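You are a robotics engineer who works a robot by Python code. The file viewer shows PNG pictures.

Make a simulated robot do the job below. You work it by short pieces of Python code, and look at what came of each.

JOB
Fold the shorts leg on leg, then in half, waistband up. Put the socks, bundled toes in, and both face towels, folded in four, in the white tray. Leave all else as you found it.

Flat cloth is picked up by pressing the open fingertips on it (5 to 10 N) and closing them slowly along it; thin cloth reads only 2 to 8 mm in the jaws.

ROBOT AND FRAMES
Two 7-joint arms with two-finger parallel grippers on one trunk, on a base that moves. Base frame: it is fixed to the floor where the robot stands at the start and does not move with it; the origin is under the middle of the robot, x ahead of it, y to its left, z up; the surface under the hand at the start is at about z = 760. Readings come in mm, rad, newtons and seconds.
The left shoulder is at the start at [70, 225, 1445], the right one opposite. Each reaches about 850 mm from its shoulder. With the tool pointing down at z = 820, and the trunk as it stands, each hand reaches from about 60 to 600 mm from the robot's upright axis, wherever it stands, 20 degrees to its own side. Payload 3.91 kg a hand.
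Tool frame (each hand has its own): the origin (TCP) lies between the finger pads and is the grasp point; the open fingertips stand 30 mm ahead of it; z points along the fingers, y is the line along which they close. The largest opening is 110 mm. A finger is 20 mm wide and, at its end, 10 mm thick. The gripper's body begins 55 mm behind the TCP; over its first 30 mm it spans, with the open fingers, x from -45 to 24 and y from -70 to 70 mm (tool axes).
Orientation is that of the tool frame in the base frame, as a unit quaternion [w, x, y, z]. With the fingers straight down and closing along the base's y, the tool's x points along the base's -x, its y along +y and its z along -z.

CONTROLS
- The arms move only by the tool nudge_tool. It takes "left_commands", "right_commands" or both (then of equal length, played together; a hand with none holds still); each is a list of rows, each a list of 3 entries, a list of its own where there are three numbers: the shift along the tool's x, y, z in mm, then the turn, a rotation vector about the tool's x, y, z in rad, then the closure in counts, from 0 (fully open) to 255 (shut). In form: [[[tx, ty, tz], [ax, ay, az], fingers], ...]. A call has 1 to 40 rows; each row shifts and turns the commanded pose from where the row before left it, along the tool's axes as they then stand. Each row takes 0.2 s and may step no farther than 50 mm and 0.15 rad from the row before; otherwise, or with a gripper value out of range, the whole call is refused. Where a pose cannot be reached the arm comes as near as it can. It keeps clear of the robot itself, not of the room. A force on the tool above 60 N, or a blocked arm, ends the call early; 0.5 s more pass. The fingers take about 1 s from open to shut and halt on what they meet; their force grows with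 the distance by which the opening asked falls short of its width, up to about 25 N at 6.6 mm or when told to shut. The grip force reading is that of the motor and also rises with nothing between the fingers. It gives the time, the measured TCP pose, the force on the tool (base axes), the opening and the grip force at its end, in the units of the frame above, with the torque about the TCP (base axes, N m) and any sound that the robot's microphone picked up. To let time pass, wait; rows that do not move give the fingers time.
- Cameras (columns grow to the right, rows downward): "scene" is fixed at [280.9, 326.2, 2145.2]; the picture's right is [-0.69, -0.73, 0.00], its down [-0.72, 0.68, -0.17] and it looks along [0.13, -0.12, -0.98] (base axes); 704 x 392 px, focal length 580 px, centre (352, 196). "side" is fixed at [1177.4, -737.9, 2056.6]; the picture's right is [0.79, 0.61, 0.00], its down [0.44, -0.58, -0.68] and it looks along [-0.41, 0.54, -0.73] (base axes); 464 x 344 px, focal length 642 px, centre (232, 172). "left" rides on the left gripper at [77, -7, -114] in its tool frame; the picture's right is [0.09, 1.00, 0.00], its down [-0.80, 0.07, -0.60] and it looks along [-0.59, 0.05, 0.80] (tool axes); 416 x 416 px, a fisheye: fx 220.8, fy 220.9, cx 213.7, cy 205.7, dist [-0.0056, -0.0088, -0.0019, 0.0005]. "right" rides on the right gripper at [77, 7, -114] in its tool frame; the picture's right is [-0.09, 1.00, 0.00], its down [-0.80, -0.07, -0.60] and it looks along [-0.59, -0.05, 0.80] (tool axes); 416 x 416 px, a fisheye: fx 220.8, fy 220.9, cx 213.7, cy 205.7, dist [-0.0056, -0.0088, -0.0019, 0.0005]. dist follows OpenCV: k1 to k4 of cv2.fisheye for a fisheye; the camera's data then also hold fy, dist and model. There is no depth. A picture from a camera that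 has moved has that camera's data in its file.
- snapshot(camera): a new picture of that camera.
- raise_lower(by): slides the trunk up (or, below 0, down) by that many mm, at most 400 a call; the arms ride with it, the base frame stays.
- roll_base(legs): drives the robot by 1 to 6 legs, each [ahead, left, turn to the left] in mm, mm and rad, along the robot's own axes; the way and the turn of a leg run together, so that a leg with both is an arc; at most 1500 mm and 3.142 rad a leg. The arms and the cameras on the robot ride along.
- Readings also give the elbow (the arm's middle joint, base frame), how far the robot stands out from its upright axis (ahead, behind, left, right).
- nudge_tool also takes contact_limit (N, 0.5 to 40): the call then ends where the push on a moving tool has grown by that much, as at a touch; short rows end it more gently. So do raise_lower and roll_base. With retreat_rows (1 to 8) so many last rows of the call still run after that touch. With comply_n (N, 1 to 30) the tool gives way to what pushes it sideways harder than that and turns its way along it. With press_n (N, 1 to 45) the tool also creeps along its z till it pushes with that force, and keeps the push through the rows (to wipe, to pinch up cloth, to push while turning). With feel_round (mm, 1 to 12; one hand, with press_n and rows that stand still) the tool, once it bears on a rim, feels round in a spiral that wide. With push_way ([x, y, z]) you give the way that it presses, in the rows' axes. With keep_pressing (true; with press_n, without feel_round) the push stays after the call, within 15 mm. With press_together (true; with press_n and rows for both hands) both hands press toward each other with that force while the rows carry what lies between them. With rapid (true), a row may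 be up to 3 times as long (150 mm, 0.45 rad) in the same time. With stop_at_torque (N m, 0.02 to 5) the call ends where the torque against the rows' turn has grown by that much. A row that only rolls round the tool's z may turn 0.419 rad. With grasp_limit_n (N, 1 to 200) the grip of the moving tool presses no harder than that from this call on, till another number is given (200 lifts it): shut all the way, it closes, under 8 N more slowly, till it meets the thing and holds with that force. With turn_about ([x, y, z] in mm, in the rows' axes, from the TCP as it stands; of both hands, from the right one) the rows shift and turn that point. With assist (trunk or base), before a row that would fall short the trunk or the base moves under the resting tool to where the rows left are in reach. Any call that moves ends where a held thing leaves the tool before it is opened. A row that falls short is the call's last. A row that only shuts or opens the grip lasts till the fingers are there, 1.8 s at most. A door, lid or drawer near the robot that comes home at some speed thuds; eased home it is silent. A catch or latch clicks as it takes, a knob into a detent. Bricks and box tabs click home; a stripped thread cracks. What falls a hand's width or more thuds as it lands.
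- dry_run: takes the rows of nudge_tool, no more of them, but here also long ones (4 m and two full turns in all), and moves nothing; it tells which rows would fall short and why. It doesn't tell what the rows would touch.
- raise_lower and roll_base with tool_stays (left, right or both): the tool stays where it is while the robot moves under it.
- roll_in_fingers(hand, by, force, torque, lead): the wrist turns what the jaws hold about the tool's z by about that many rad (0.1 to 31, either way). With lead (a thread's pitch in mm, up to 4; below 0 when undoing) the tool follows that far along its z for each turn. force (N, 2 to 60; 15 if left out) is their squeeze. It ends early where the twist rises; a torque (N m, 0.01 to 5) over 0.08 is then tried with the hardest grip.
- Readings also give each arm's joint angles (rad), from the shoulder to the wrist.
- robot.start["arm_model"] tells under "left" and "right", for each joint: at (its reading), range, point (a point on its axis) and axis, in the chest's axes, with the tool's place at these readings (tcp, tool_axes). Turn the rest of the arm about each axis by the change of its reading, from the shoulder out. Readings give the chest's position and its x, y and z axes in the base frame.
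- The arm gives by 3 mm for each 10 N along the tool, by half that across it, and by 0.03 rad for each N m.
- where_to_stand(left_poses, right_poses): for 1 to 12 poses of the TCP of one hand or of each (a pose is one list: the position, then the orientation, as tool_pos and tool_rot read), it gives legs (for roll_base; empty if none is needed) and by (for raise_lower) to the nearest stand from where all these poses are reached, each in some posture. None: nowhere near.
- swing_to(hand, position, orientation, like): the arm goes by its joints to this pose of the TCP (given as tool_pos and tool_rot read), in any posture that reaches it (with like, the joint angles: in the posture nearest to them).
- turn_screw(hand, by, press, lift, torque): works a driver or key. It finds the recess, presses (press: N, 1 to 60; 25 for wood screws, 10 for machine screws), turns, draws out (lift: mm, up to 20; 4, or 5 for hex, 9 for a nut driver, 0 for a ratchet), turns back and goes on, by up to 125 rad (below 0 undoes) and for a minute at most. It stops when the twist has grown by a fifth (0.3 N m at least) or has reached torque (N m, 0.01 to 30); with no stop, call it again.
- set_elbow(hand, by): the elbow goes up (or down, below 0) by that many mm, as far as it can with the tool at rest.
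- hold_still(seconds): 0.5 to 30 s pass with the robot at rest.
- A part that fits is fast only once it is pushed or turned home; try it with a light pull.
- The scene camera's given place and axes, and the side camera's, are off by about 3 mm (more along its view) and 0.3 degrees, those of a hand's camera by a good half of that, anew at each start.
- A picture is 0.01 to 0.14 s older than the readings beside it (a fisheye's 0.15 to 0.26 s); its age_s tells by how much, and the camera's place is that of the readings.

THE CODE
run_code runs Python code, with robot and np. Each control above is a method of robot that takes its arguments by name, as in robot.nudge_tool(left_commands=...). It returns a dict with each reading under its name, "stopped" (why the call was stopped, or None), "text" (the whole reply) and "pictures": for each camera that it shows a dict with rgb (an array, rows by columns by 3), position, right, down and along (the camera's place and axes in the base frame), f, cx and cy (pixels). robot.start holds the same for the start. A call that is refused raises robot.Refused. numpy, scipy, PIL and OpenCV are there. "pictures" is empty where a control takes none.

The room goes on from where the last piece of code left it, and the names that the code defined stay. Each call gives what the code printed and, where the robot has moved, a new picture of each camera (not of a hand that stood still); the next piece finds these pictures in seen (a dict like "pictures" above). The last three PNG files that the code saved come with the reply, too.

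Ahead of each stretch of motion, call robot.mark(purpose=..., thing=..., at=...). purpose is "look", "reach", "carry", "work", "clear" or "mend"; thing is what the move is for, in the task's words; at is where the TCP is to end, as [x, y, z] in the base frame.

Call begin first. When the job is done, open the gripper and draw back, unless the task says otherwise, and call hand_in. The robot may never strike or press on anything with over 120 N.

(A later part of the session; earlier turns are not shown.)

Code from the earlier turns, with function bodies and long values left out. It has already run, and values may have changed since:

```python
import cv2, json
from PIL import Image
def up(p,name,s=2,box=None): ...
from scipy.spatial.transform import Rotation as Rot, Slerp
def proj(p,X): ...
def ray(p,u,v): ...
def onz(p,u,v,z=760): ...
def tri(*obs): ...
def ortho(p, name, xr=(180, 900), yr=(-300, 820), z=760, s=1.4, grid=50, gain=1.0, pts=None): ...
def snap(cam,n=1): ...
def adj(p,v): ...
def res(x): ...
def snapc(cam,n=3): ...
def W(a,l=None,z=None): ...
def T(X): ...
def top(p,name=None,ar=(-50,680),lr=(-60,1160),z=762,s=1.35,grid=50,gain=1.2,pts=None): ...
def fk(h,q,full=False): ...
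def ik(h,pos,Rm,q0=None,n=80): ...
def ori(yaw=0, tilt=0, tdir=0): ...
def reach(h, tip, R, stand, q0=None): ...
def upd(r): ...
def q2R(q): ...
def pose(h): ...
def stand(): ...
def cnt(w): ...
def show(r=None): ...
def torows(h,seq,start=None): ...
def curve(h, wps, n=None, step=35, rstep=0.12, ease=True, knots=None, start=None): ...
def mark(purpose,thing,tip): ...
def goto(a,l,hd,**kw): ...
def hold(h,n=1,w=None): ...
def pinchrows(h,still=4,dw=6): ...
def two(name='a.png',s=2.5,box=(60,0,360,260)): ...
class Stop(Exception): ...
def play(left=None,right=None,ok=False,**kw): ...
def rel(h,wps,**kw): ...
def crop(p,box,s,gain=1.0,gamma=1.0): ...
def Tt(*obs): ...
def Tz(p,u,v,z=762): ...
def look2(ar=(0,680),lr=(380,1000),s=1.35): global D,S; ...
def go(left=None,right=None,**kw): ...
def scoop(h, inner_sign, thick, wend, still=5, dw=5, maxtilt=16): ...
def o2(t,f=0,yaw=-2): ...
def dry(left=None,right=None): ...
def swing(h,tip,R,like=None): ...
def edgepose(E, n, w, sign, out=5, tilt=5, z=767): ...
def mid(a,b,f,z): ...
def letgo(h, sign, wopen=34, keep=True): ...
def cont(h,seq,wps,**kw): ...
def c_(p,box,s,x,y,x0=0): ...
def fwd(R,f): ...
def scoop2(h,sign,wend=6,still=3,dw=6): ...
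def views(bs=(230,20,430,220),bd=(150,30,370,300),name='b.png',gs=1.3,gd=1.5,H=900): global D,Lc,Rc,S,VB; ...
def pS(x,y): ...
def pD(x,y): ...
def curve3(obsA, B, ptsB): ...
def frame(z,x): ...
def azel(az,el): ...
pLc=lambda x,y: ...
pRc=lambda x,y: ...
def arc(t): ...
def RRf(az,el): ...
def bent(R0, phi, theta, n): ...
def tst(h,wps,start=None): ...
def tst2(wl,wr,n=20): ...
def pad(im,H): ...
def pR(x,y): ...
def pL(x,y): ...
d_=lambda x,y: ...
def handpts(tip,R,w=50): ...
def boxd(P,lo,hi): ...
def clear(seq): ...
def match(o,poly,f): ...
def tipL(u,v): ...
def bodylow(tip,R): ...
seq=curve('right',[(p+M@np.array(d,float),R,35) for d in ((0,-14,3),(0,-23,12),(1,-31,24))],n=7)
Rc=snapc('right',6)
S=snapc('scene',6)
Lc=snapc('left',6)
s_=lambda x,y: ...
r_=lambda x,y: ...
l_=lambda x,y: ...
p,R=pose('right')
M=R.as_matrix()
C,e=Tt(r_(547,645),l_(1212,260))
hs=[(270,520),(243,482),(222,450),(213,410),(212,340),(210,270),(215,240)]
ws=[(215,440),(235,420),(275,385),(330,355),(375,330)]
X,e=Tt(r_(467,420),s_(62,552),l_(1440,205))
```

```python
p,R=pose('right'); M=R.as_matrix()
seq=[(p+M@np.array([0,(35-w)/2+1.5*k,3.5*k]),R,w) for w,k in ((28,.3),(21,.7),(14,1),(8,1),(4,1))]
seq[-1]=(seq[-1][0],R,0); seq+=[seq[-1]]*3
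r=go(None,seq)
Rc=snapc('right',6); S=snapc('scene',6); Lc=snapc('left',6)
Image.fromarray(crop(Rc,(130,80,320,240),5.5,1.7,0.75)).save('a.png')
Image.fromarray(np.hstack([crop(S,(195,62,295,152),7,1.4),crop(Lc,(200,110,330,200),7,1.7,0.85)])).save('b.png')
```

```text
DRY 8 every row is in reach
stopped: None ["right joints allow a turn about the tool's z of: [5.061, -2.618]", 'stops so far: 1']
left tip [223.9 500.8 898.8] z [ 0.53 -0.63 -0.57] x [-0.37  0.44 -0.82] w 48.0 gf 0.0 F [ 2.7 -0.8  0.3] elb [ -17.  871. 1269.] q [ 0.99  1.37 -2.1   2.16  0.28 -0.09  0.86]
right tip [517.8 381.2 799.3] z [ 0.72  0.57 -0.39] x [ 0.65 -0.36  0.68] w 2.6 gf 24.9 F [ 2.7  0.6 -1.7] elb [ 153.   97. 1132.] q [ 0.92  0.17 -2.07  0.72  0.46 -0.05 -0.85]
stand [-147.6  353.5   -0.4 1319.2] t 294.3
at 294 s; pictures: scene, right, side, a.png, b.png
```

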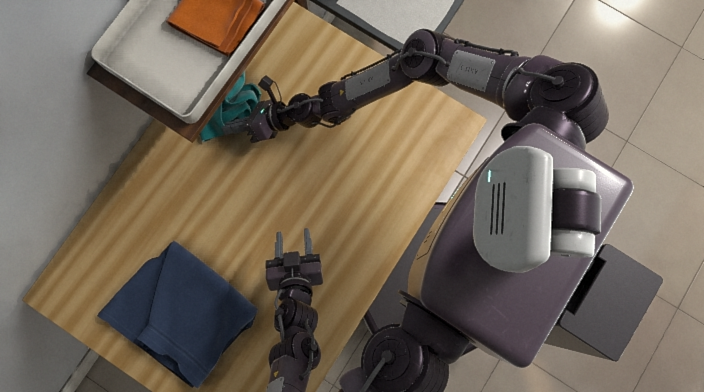

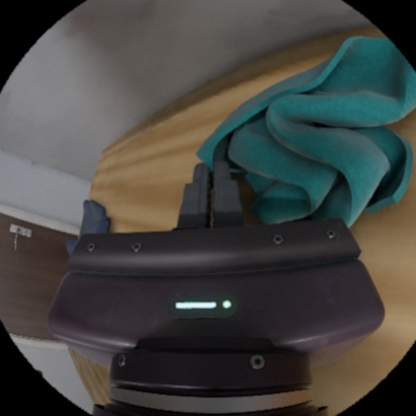

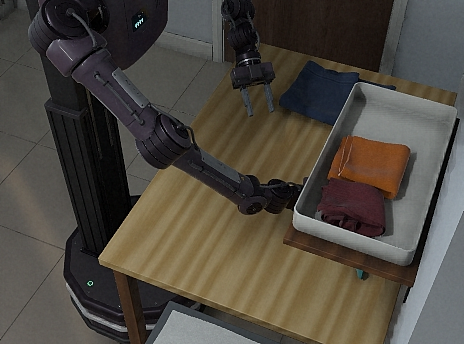

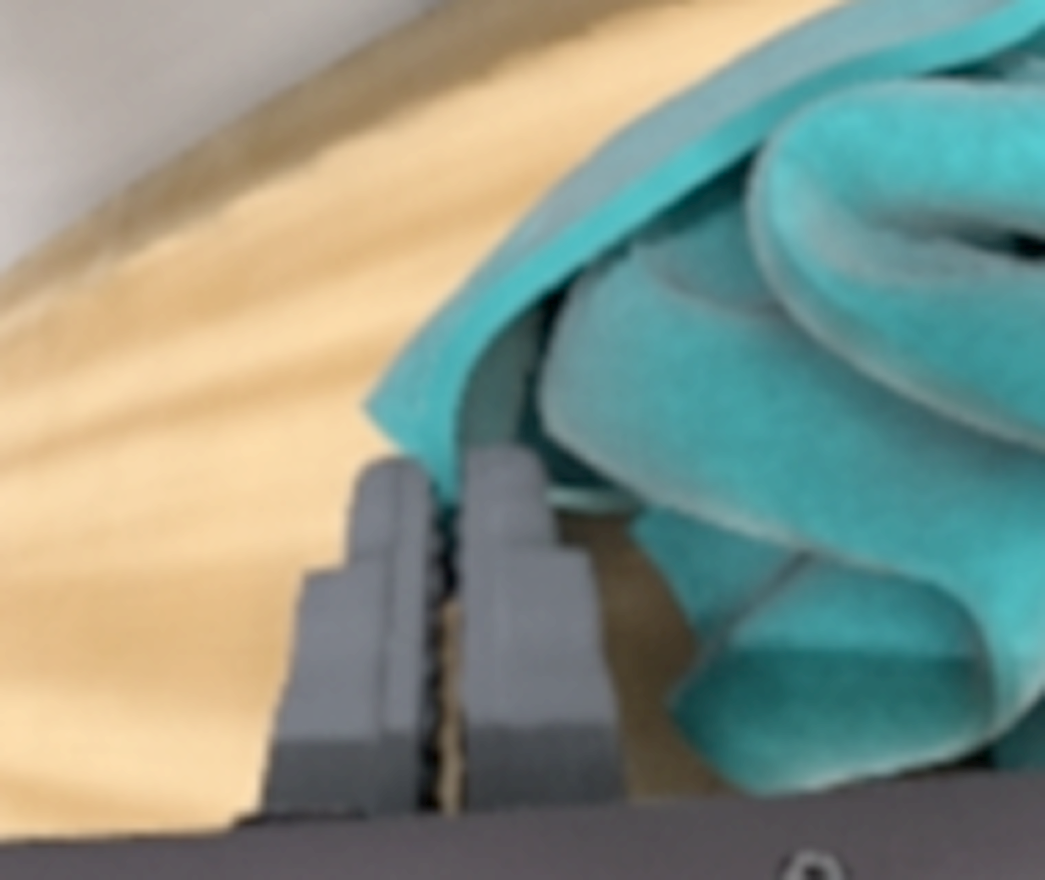

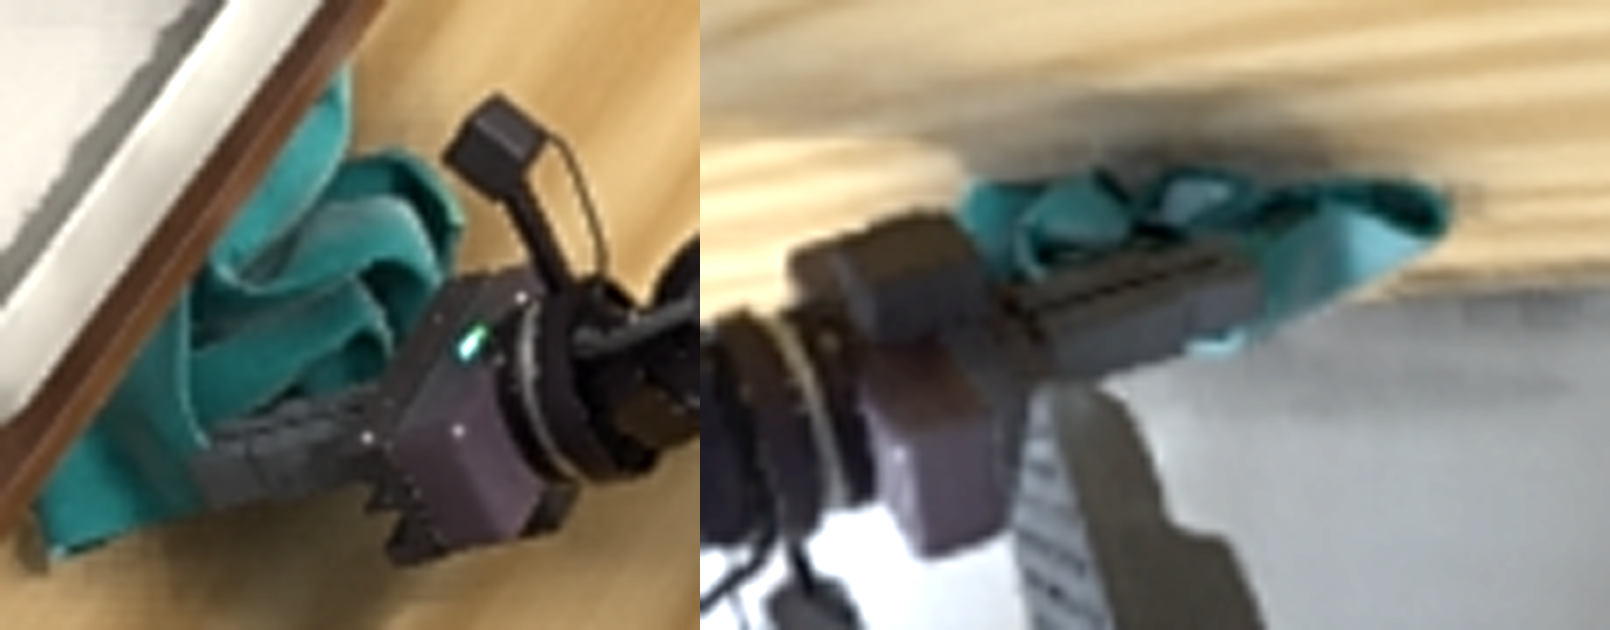

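```python
S=snapc('scene',12); Rc=snapc('right',10); Lc=snapc('left',10)
p,R=pose('right'); M=R.as_matrix()
def ov(pic,box,s,g,gam):
    im=crop(pic,box,s,g,gam).copy()
    for zz,col in((0,(255,0,0)),(-10,(255,255,0)),(-20,(255,0,255))):
        pts=[proj(pic,W(p+M@np.array([sx,0,zz]))) for sx in(-10,10)]
        for uv in pts: cv2.circle(im,(int((uv[0]-box[0])*s),int((uv[1]-box[1])*s)),3,col,-1)
    return im
Image.fromarray(np.hstack([ov(S,(205,105,250,145),18,1.9,.75),ov(Lc,(255,130,300,170),18,2.2,0.7)])).save('b.png')
Image.fromarray(ov(Rc,(185,125,245,205),12,2.4,0.6)).save('a.png')
s_=lambda x,y:c_(S,(195,62,295,152),7,x,y); r_=lambda x,y:c_(Rc,(130,80,320,240),5.5,x,y)
hs=[(215,460),(200,437),(188,400),(184,340),(186,290)]
for pt in ((446,470),(445,420),(455,370),(485,320),(560,270)):
    X,e=match(r_(*pt),hs,s_); print(pt,X,e,((X-p)@M).round(1))
```

```text
(446, 470) [518.5 373.7 810.9] 0.1 [10.9 -1.5 -8.3]
(445, 420) [522.8 370.5 815.5] 0.0 [17.9 -1.  -8.8]
(455, 370) [527.1 366.7 818.8] 0.1 [24.3  0.8 -9.2]
(485, 320) [531.7 361.3 820.6] 0.1 [30.4  4.8 -9.6]
(560, 270) [538.6 353.9 817.6] 0.0 [35.4 13.9 -7.7]
at 294 s; pictures: b.png, a.png
```

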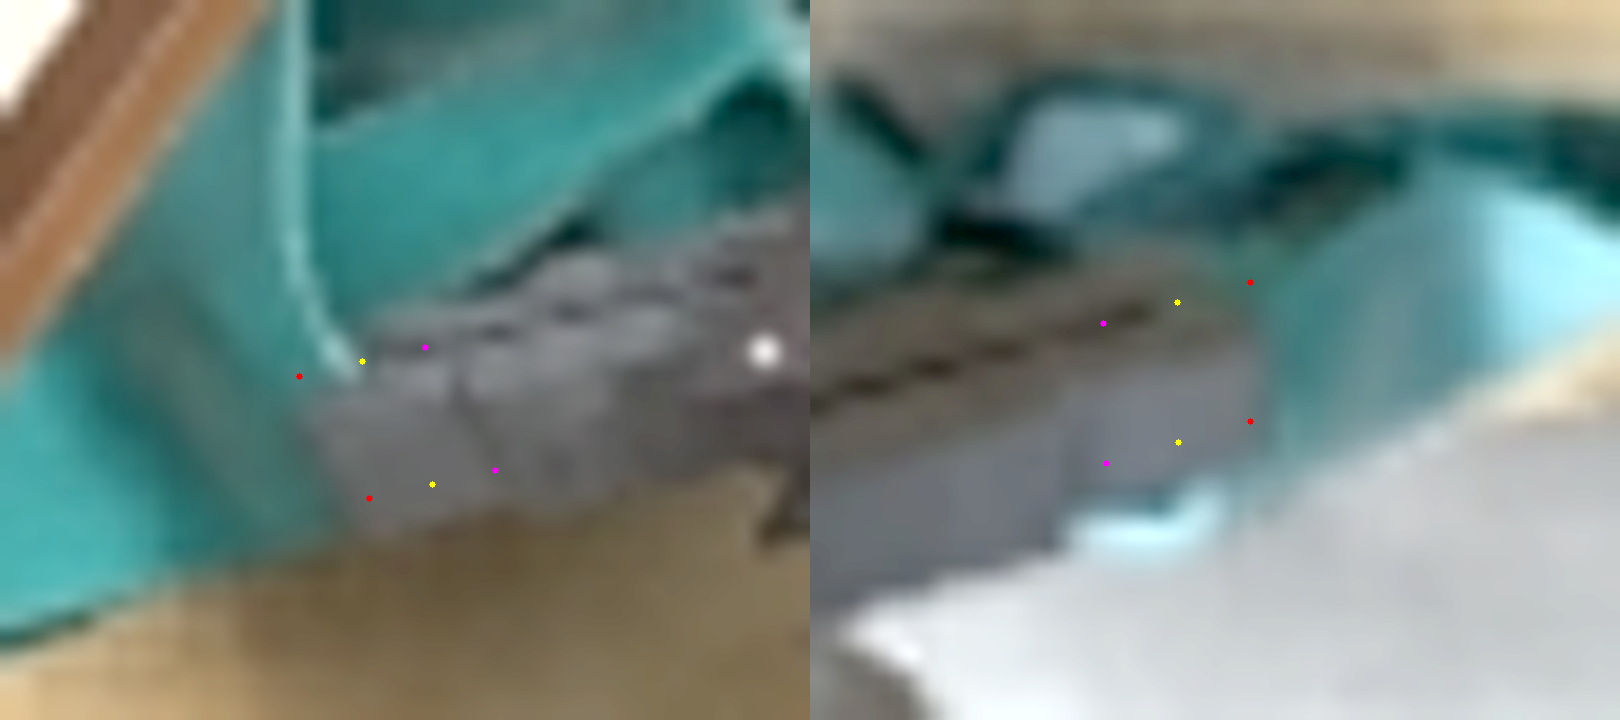

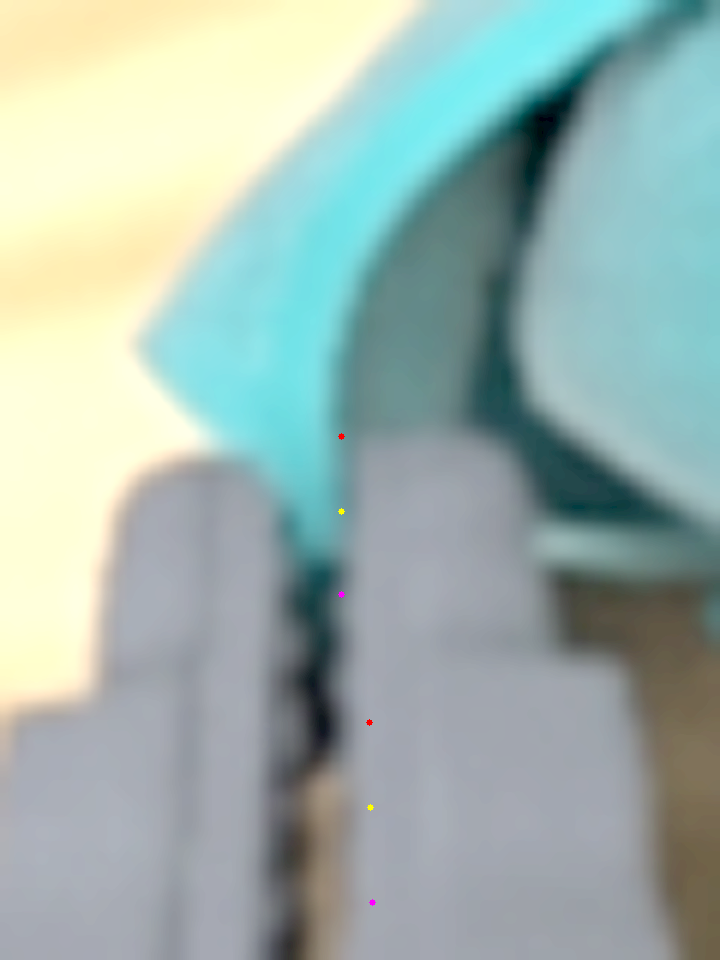

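```python
p,R=pose('right')
R2=frame(azel(35,-48),(.7,-.7,.15)); sr=Slerp([0,1],Rot.concatenate([R,R2]))
seq=curve('right',[((492,379,824),sr(.25),0),((440,372,868),sr(.7),0),((395,365,895),R2,0)],n=14)
print(clear(seq))
mark('work','teal face towel',seq[-1][0])
r=go(None,seq)
Rc=snapc('right',8); S=snapc('scene',6); Lc=snapc('left',6)
p,R=pose('right'); M=R.as_matrix()
Image.fromarray(np.hstack([ov(Rc,(185,125,245,205),10,1.8,0.7),crop(Rc,(100,20,340,220),4,1.5,.8)])).save('a.png')
Image.fromarray(np.hstack([crop(S,(195,62,315,172),6,1.4),crop(Lc,(170,110,330,220),6,1.7,0.85)])).save('b.png')
```

```text
[(110, 7), (103, 16), (95, 25), (87, 36), (79, 47), (72, 60), (66, 73), (61, 86), (59, 94), (60, 102), (62, 110), (63, 116), (65, 122), (68, 126)]
DRY 14 every row is in reach
stopped: None ["right joints allow a turn about the tool's z of: [4.887, -3.491]", 'stops so far: 1']
left tip [224.  500.8 898.7] z [ 0.53 -0.63 -0.57] x [-0.37  0.44 -0.82] w 48.0 gf 0.1 F [ 2.8 -0.7  0.8] elb [ -17.  871. 1269.] q [ 1.    1.37 -2.09  2.16  0.27 -0.09  0.86]
right tip [395.5 365.3 895.7] z [ 0.56  0.38 -0.74] x [ 0.69 -0.71  0.15] w 2.6 gf 25.4 F [ 3.2 -0.5 -1.1] elb [ 151.  -24. 1202.] q [ 1.12  0.6  -1.71  1.72 -0.39 -0.62 -0.21]
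stand [-147.6  353.5   -0.4 1318.1] t 297.7
at 298 s; pictures: scene, right, side, a.png, b.png
```

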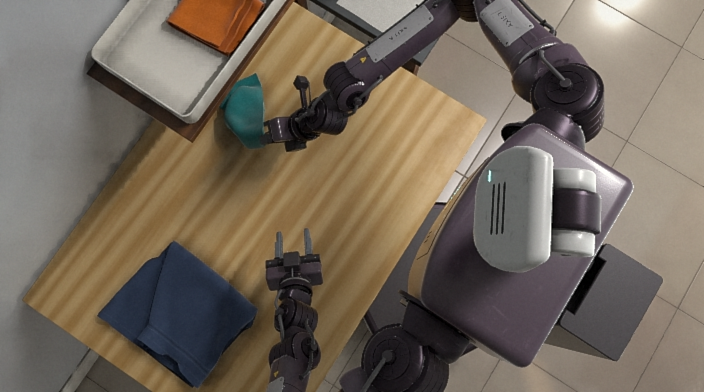

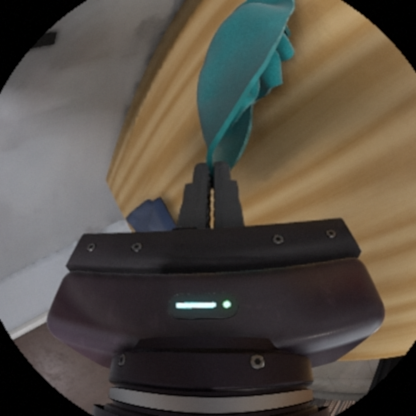

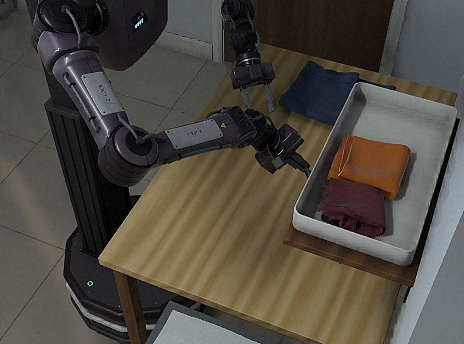

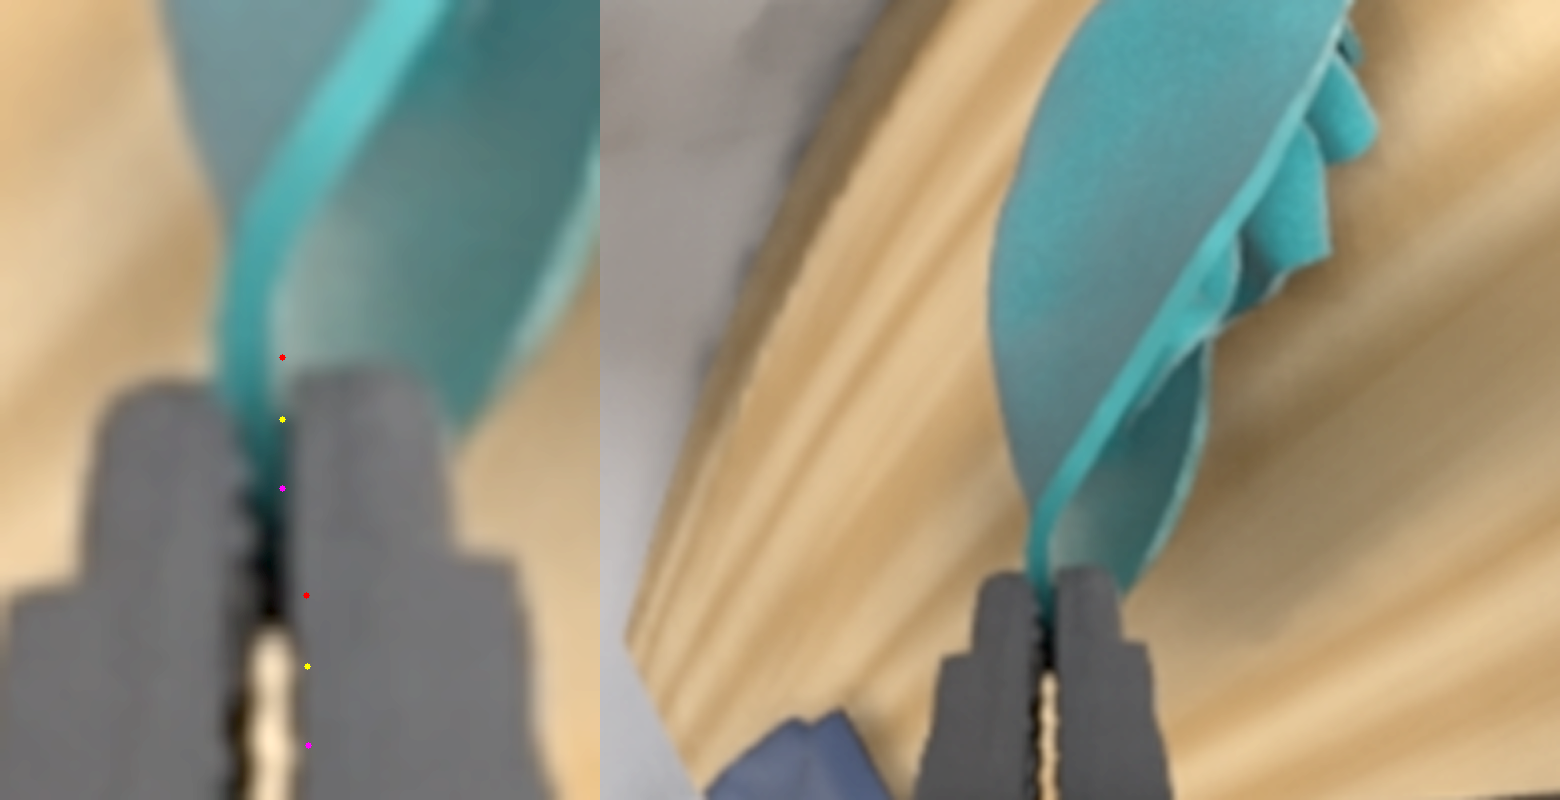

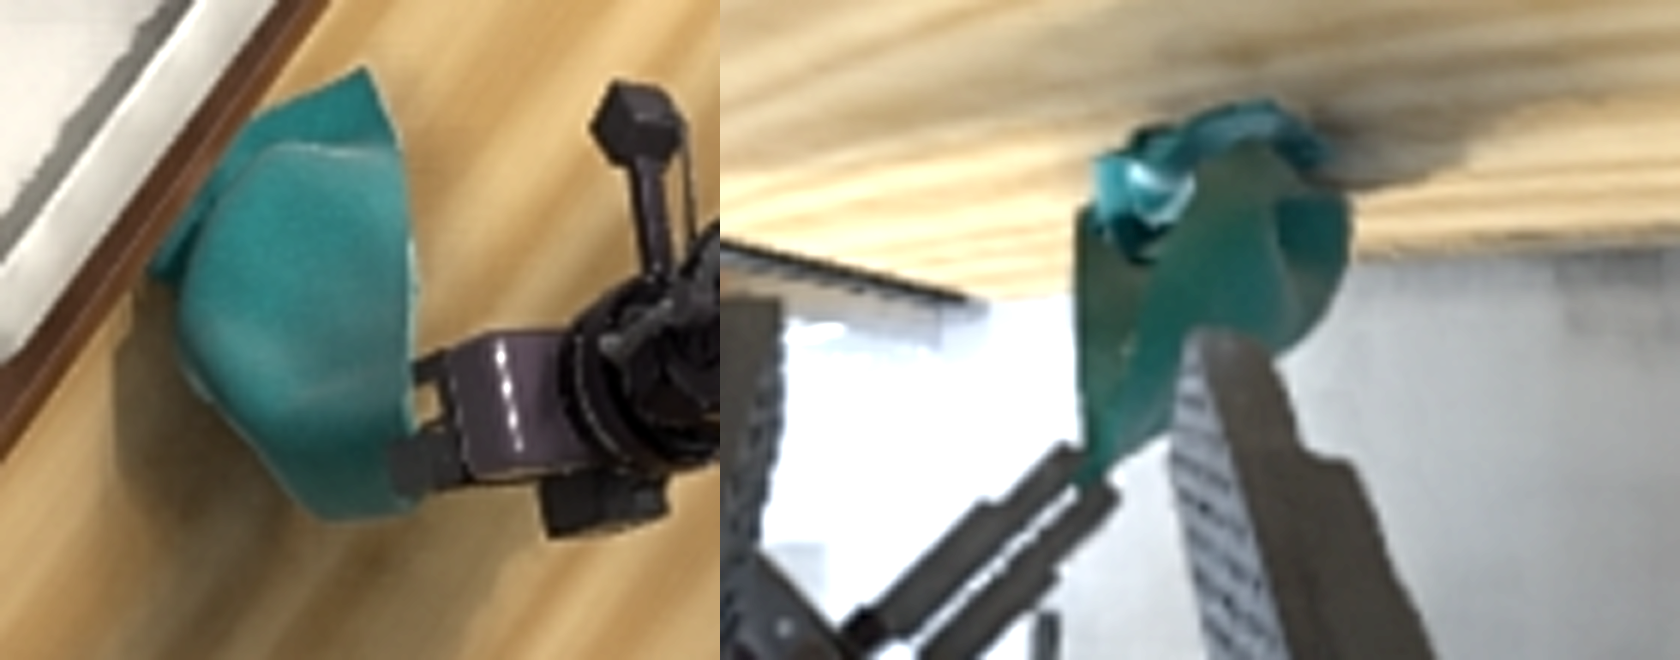

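```python
p,R=pose('right')
RP=fwd(ori(40),46); sr=Slerp([0,1],Rot.concatenate([R,RP]))
full=curve('right',[((385,335,970),sr(.2),0),((370,290,1060),sr(.6),0),((352,240,1135),RP,0)],n=22)
print(clear(full)); print(dry(None,full))
```

```text
[(69, 140), (69, 154), (68, 169), (70, 184), (73, 199), (76, 212), (79, 225), (79, 237), (76, 248), (75, 259), (75, 270), (78, 281), (79, 291), (81, 302), (83, 312), (85, 322), (86, 331), (88, 339), (90, 346), (92, 353), (94, 359), (96, 364)]
every row is in reach
at 298 s; pictures: scene, side
```

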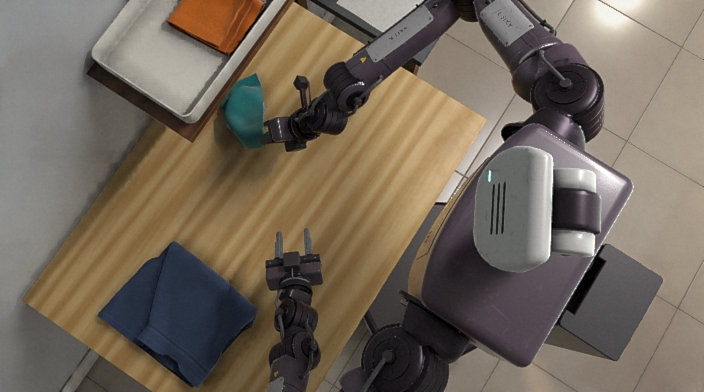

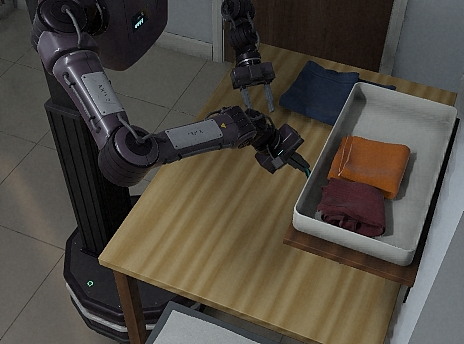

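```python
seq=curve('right',[((385,338,960),sr(.12),0),((374,305,1030),sr(.35),0)],n=10)
mark('work','teal face towel',(352,240,1135))
r=go(None,seq)
Rc=snapc('right',8); S=snapc('scene',6); Lc=snapc('left',6)
p,R=pose('right'); M=R.as_matrix()
Image.fromarray(np.hstack([ov(Rc,(185,125,245,205),10,1.8,0.7),crop(Rc,(100,20,340,220),4,1.5,.8)])).save('a.png')
Image.fromarray(np.hstack([crop(S,(215,40,335,160),6,1.4),crop(Lc,(130,90,310,240),4.8,1.7,0.85)])).save('b.png')
```

```text
DRY 10 every row is in reach
stopped: None ["right joints allow a turn about the tool's z of: [4.712, -4.189]", 'stops so far: 1']
left tip [223.9 500.5 898.8] z [ 0.53 -0.63 -0.57] x [-0.37  0.44 -0.82] w 48.0 gf 0.0 F [ 2.7 -0.9  0.6] elb [ -17.  871. 1269.] q [ 0.99  1.37 -2.1   2.16  0.27 -0.09  0.86]
right tip [ 373.7  305.4 1028.5] z [ 0.67  0.29 -0.69] x [ 0.29 -0.95 -0.11] w 2.6 gf 25.0 F [ 2.5 -1.  -3.3] elb [ 119.  -80. 1236.] q [ 1.16  0.84 -1.42  2.13 -0.8  -0.83  0.56]
stand [-147.6  353.5   -0.4 1319. ] t 300.7
at 302 s; pictures: scene, right, side, a.png, b.png
```

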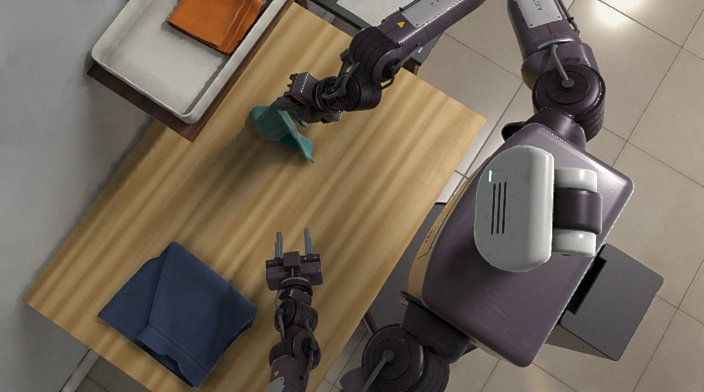

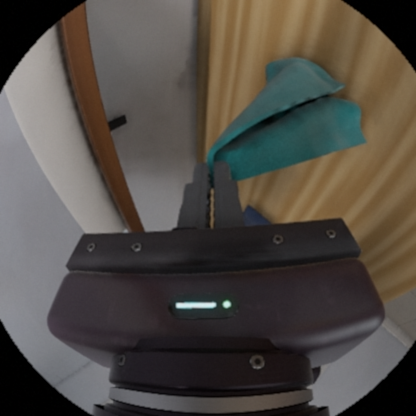

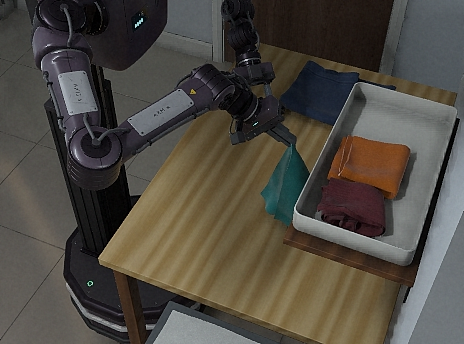

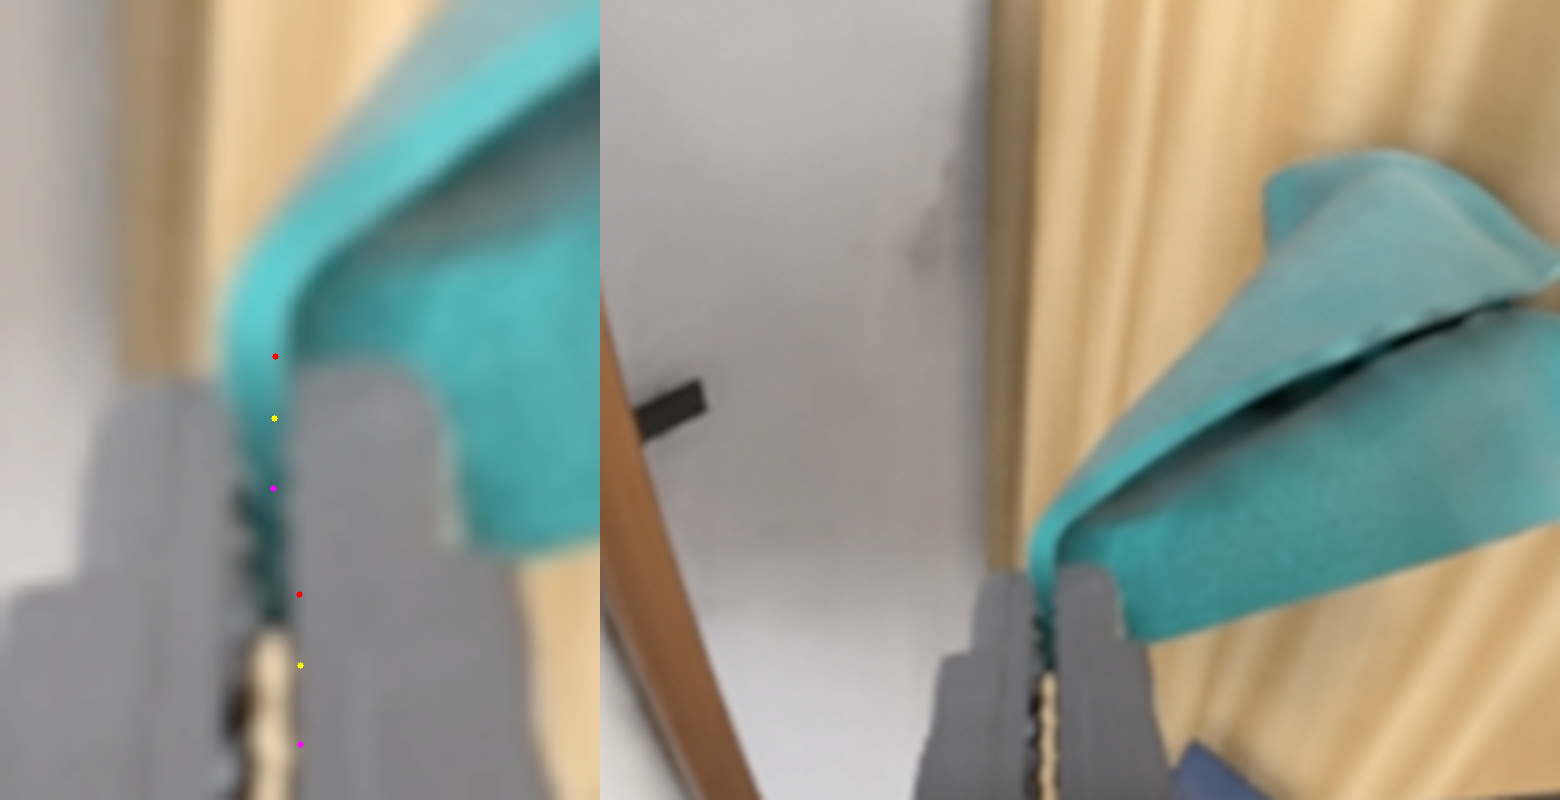

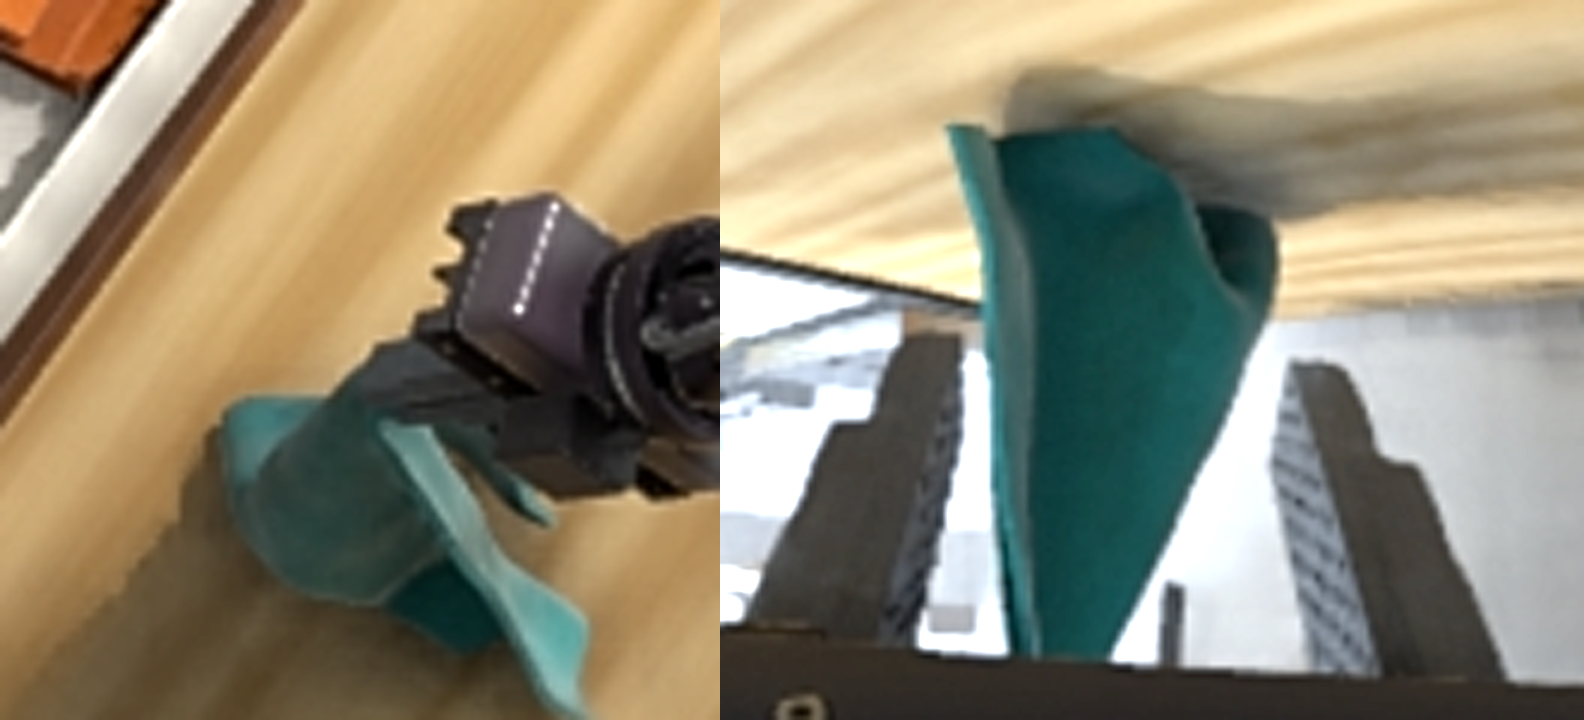

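```python
S=snapc('scene',6); Lc=snapc('left',5); Rc=snapc('right',5); D=snapc('side',6)
Image.fromarray(np.hstack([crop(S,(240,85,330,175),8,1.6,.85),crop(Rc,(250,40,380,170),5.54,1.5,.8)[:720]])).save('a.png')
Image.fromarray(np.hstack([crop(D,(245,130,325,235),7,1.8,.85),crop(Lc,(140,100,270,235),5.45,1.9,0.75)[:735]])).save('b.png')
print(Tt((S,313.5,162.5),(Lc,178.3,116.3),(Rc,366.5,142.5)))
```

```text
(array([293.1, 330.6, 789.1]), [1.0, 1.2, 1.6])
at 302 s; pictures: a.png, b.png
```

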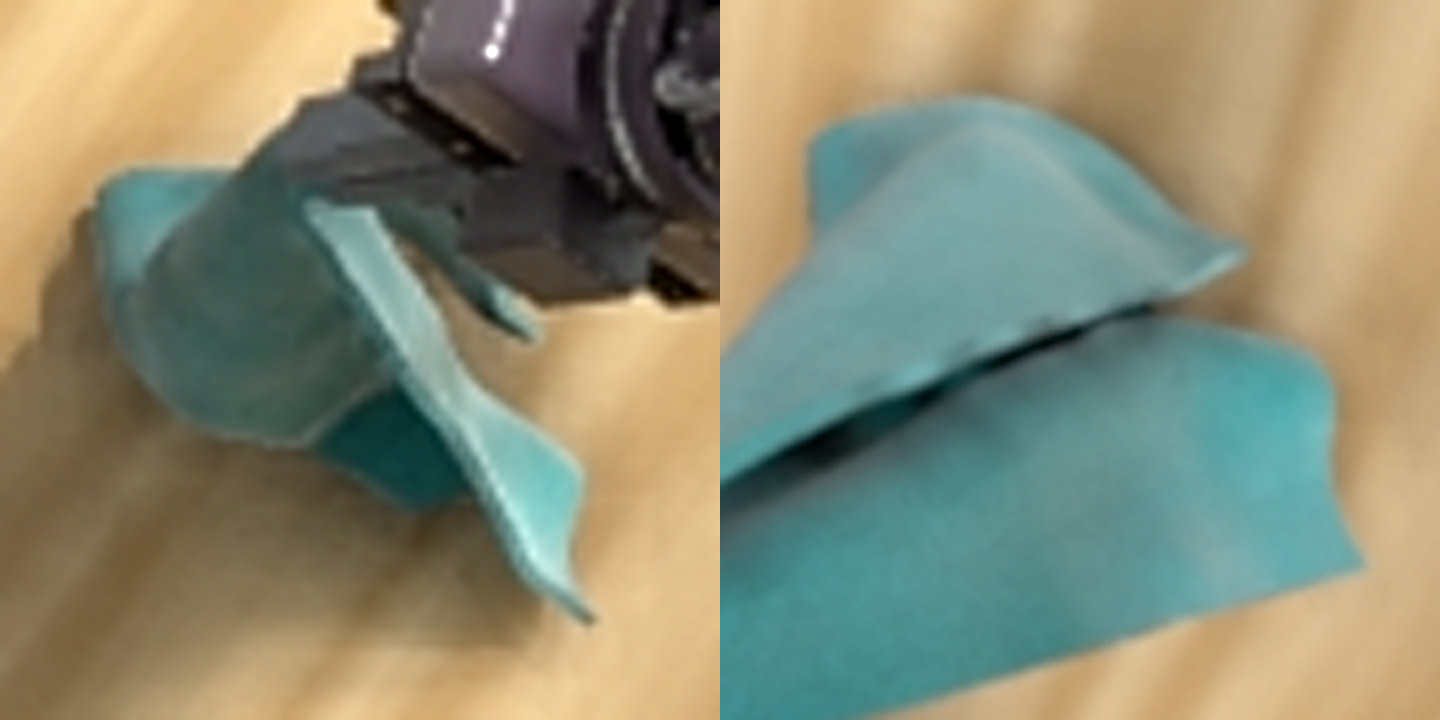

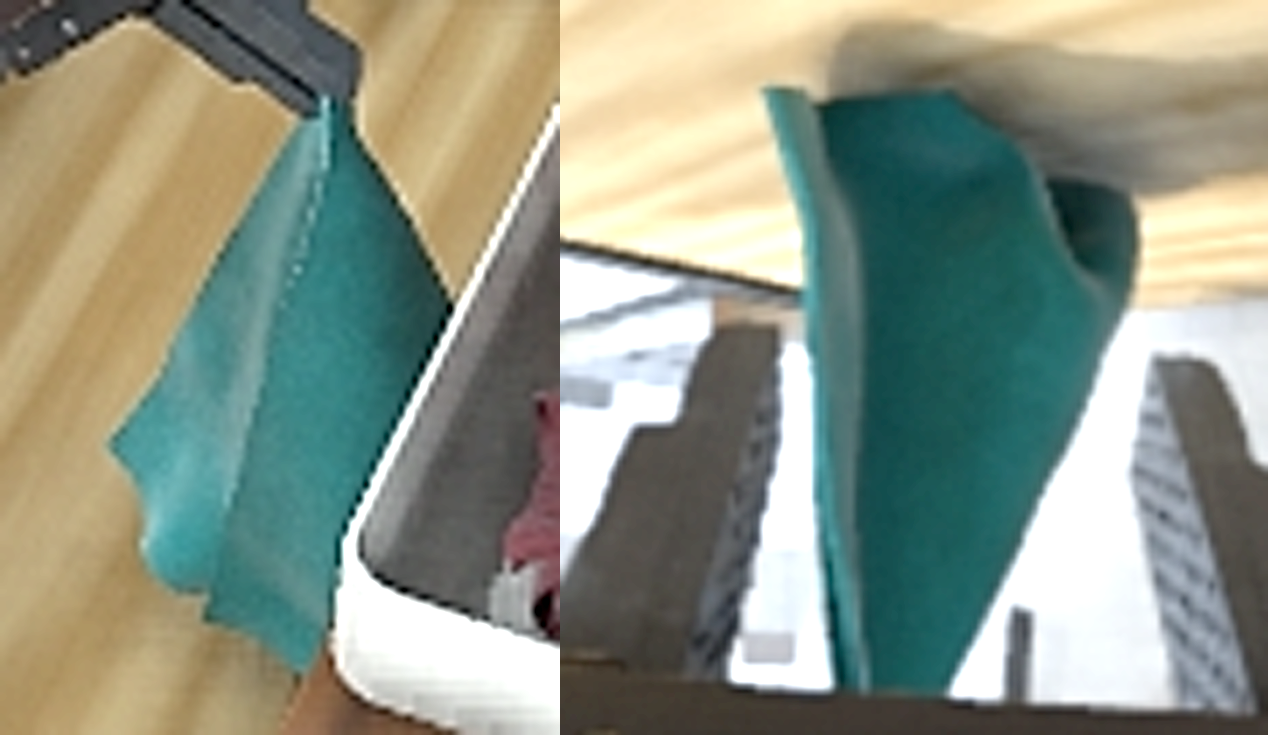

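```python
p,R=pose('right')
R3=Slerp([0,1],Rot.concatenate([R,RP]))(.36)
Rs=curve('right',[((362,275,1112),R3,0)],n=10)
Ls=curve('left',[((222,405,925),frame(azel(-45,-18),(0,0,-1)),48)],n=10)
mark('reach','teal face towel',(320,300,890))
r=go(Ls,Rs)
S=snapc('scene',6); Lc=snapc('left',5); Rc=snapc('right',5); D=snapc('side',6)
Image.fromarray(np.hstack([crop(S,(240,60,360,200),5.2,1.6,.85),crop(Rc,(190,0,416,200),3.64,1.5,.8)])).save('a.png')
Image.fromarray(np.hstack([crop(D,(225,100,325,235),5.5,1.8,.85),crop(Lc,(110,30,300,235),3.62,1.9,0.75)[:742]])).save('b.png')
```

```text
DRY 10 every row is in reach
stopped: None ["left joints allow a turn about the tool's z of: [3.84, -2.269]", "right joints allow a turn about the tool's z of: [1.571, -4.538]", 'stops so far: 1']
left tip [222.3 405.6 925.4] z [ 0.67 -0.67 -0.31] x [-0.22  0.22 -0.95] w 48.0 gf 0.0 F [ 2.7 -1.  -0.1] elb [  32.  831. 1191.] q [ 0.76  1.04 -2.1   2.1   0.8  -0.14  0.7 ]
right tip [ 362.   273.6 1112. ] z [ 0.72  0.19 -0.67] x [-0.03 -0.95 -0.3 ] w 2.6 gf 25.1 F [ 3.3  0.3 -2. ] elb [ 138.  -73. 1275.] q [ 1.35  0.8  -1.28  2.26 -1.34 -0.79  1.4 ]
stand [-147.6  353.5   -0.4 1318.2] t 304.1
at 306 s; pictures: scene, right, left, side, a.png, b.png
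```

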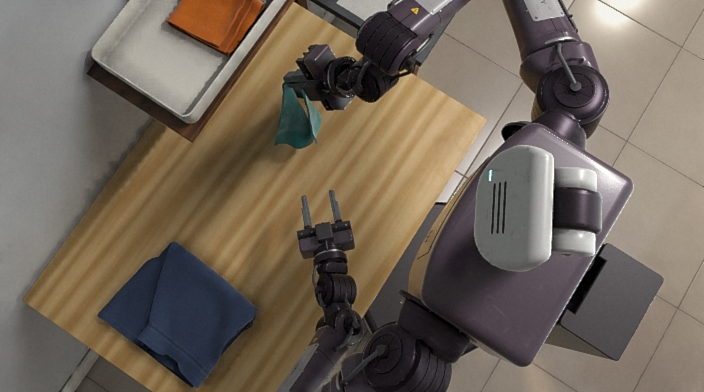

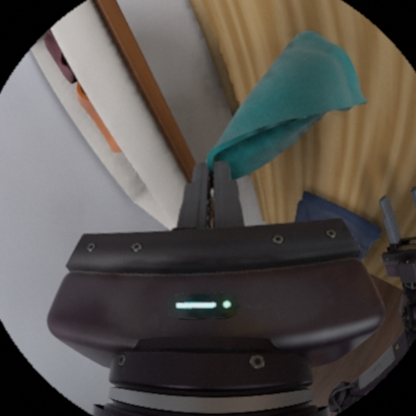

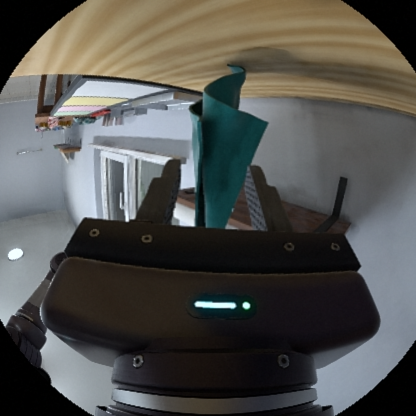

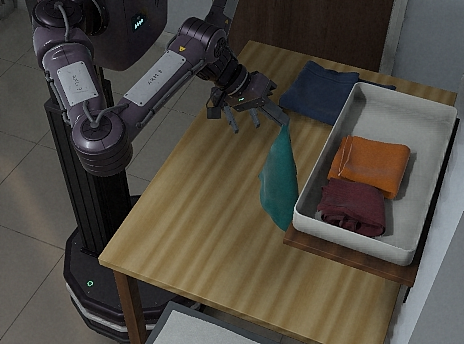

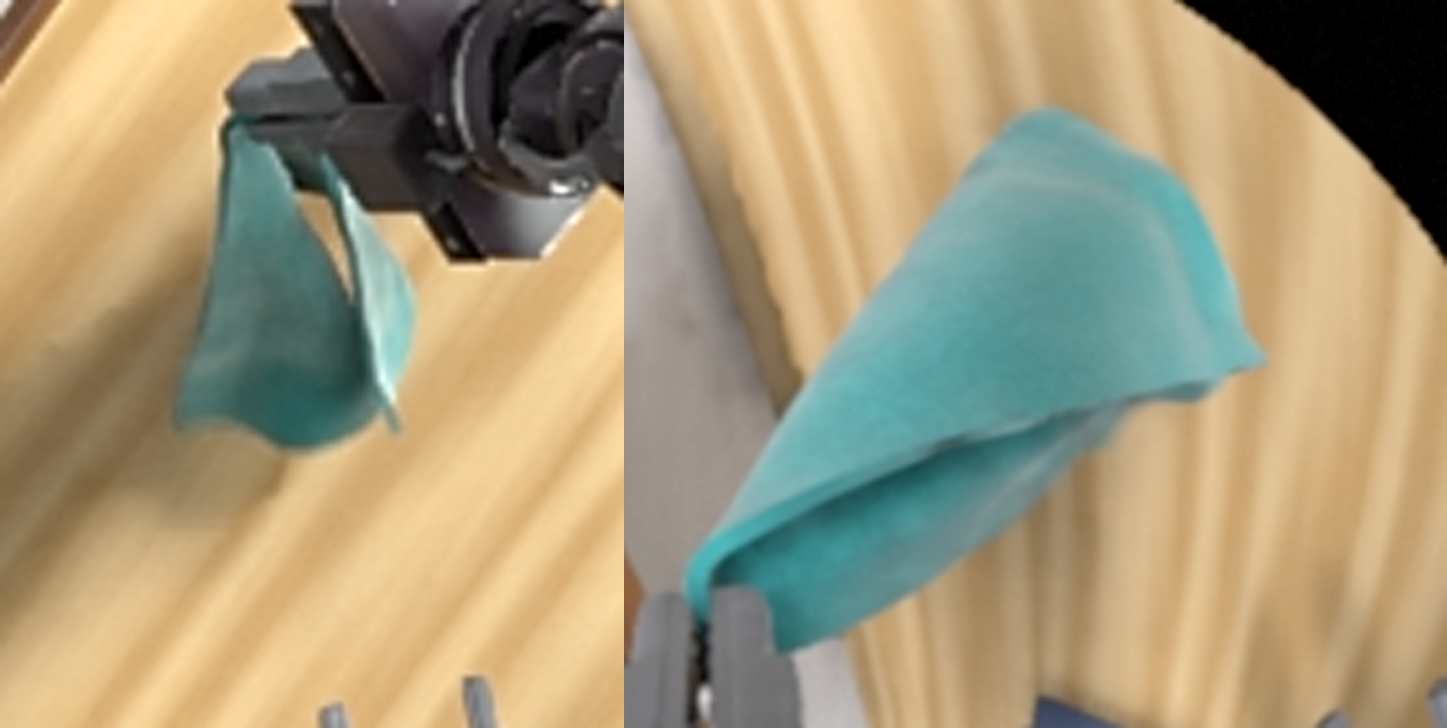

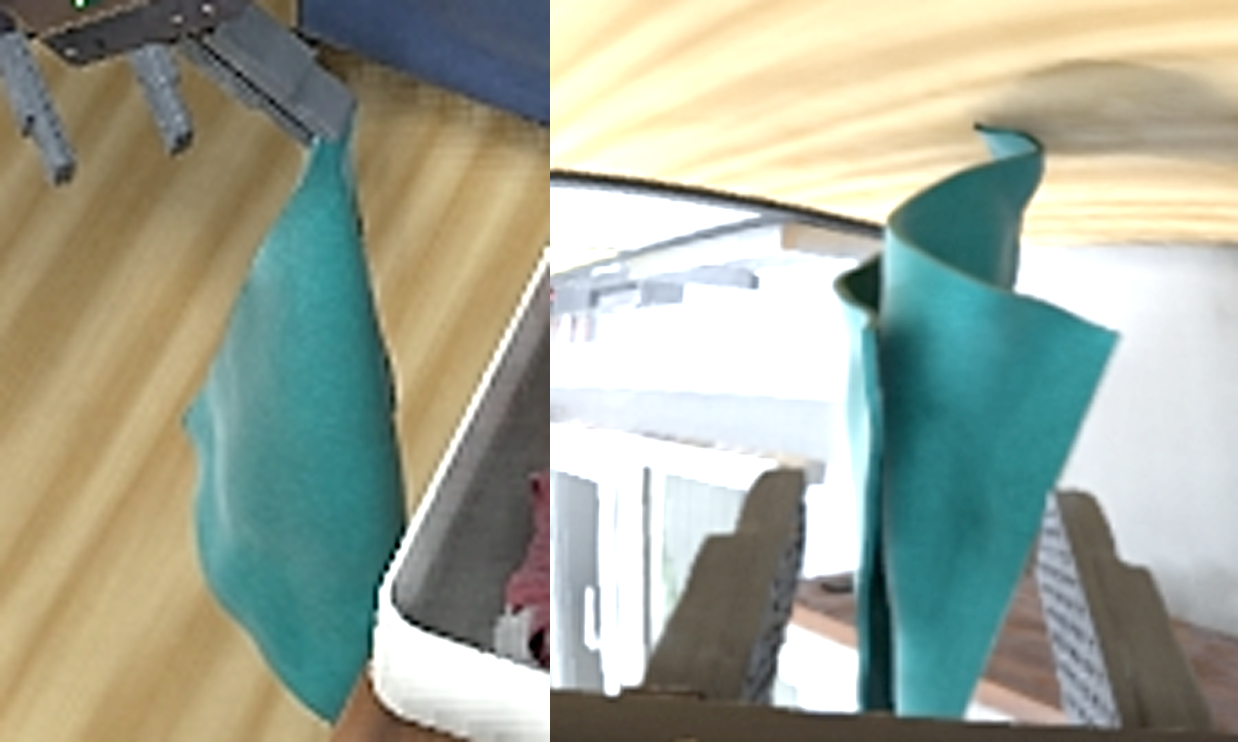

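```python
s_=lambda x,y:c_(S,(240,60,360,200),5.2,x,y); r_=lambda x,y:c_(Rc,(190,0,416,200),3.64,x,y,624)
d_=lambda x,y:c_(D,(225,100,325,235),5.5,x,y); l_=lambda x,y:c_(Lc,(110,30,300,235),3.62,x,y,550)
print('P1',Tt(s_(398,432),r_(1265,358),d_(185,425),l_(875,322)))
print('P3',Tt(s_(178,430),l_(1120,333)))
print('bottom',Tt(d_(333,720),l_(978,125)))
bh=[(178,430),(215,422),(255,432),(295,448),(335,442),(370,418),(385,400)]
for pt in ((1060,308),(1000,290),(950,272),(910,248),(888,225)): print('P3 bottom hem',pt,match(l_(*pt),bh,s_))
h3=[(178,430),(183,380),(200,330),(212,260),(222,180),(222,130)]
for pt in ((1105,372),(1085,425),(1058,490),(1020,580),(975,700)): print('P3 hem',pt,match(l_(*pt),h3,s_))
h1=[(398,432),(385,395),(368,350),(358,290),(348,225),(330,170)]
for pt in ((1230,370),(1180,385),(1100,402),(1000,430),(900,460)): print('P1 hem',pt,match(r_(*pt),h1,s_))
b1=[(185,425),(200,450),(195,520),(210,590),(250,640),(290,690),(333,720)]
for pt in ((1245,330),(1228,270),(1205,215),(1175,175),(1110,135)): print('P1 bottom',pt,match(r_(*pt),b1,d_))
print(pose('right')[0])
```

```text
P1 (array([296.6, 301.9, 878.4]), [0.8, 2.1, 2.0, 0.3])
P3 (array([378.4, 352.7, 870.9]), [0.0, 0.0])
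bottom (array([391.9, 255.3, 766.2]), [1.7, 1.7])
P3 bottom hem (1060, 308) (array([358.9, 336.7, 864.7]), 0.1)
P3 bottom hem (1000, 290) (array([331.4, 328.6, 862.3]), 0.0)
P3 bottom hem (950, 272) (array([319.7, 314.3, 857.2]), 0.0)
P3 bottom hem (910, 248) (array([315.9, 296.6, 847.8]), 0.0)
P3 bottom hem (888, 225) (array([316.2, 284.9, 837.7]), 1.3)
P3 hem (1105, 372) (array([378.2, 347.7, 887.1]), 0.0)
P3 hem (1085, 425) (array([377.5, 341.6, 909.4]), 0.0)
P3 hem (1058, 490) (array([373.9, 334.6, 937.2]), 0.0)
P3 hem (1020, 580) (array([368.7, 324.6, 977.1]), 0.0)
P3 hem (975, 700) (array([ 363.4,  312.1, 1034.8]), 0.0)
P1 hem (1230, 370) (array([306.1, 296. , 912.6]), 0.0)
P1 hem (1180, 385) (array([315.5, 289.4, 947.1]), 0.1)
P1 hem (1100, 402) (array([325.8, 276.5, 993.6]), 0.0)
P1 hem (1000, 430) (array([ 335.7,  266.6, 1033.8]), 0.1)
P1 hem (900, 460) (array([ 342. ,  263.4, 1059.3]), 4.4)
P1 bottom (1245, 330) (array([302.2, 284.3, 898.2]), 1.2)
P1 bottom (1228, 270) (array([313.2, 270.4, 876.4]), 0.1)
P1 bottom (1205, 215) (array([321. , 249.9, 874.5]), 0.0)
P1 bottom (1175, 175) (array([329.2, 234. , 881.3]), 0.0)
P1 bottom (1110, 135) (array([334.1, 212. , 934.6]), 0.0)
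[ 362.029   273.5844 1111.958 ]
at 306 s; pictures: none, as the robot has not moved
```

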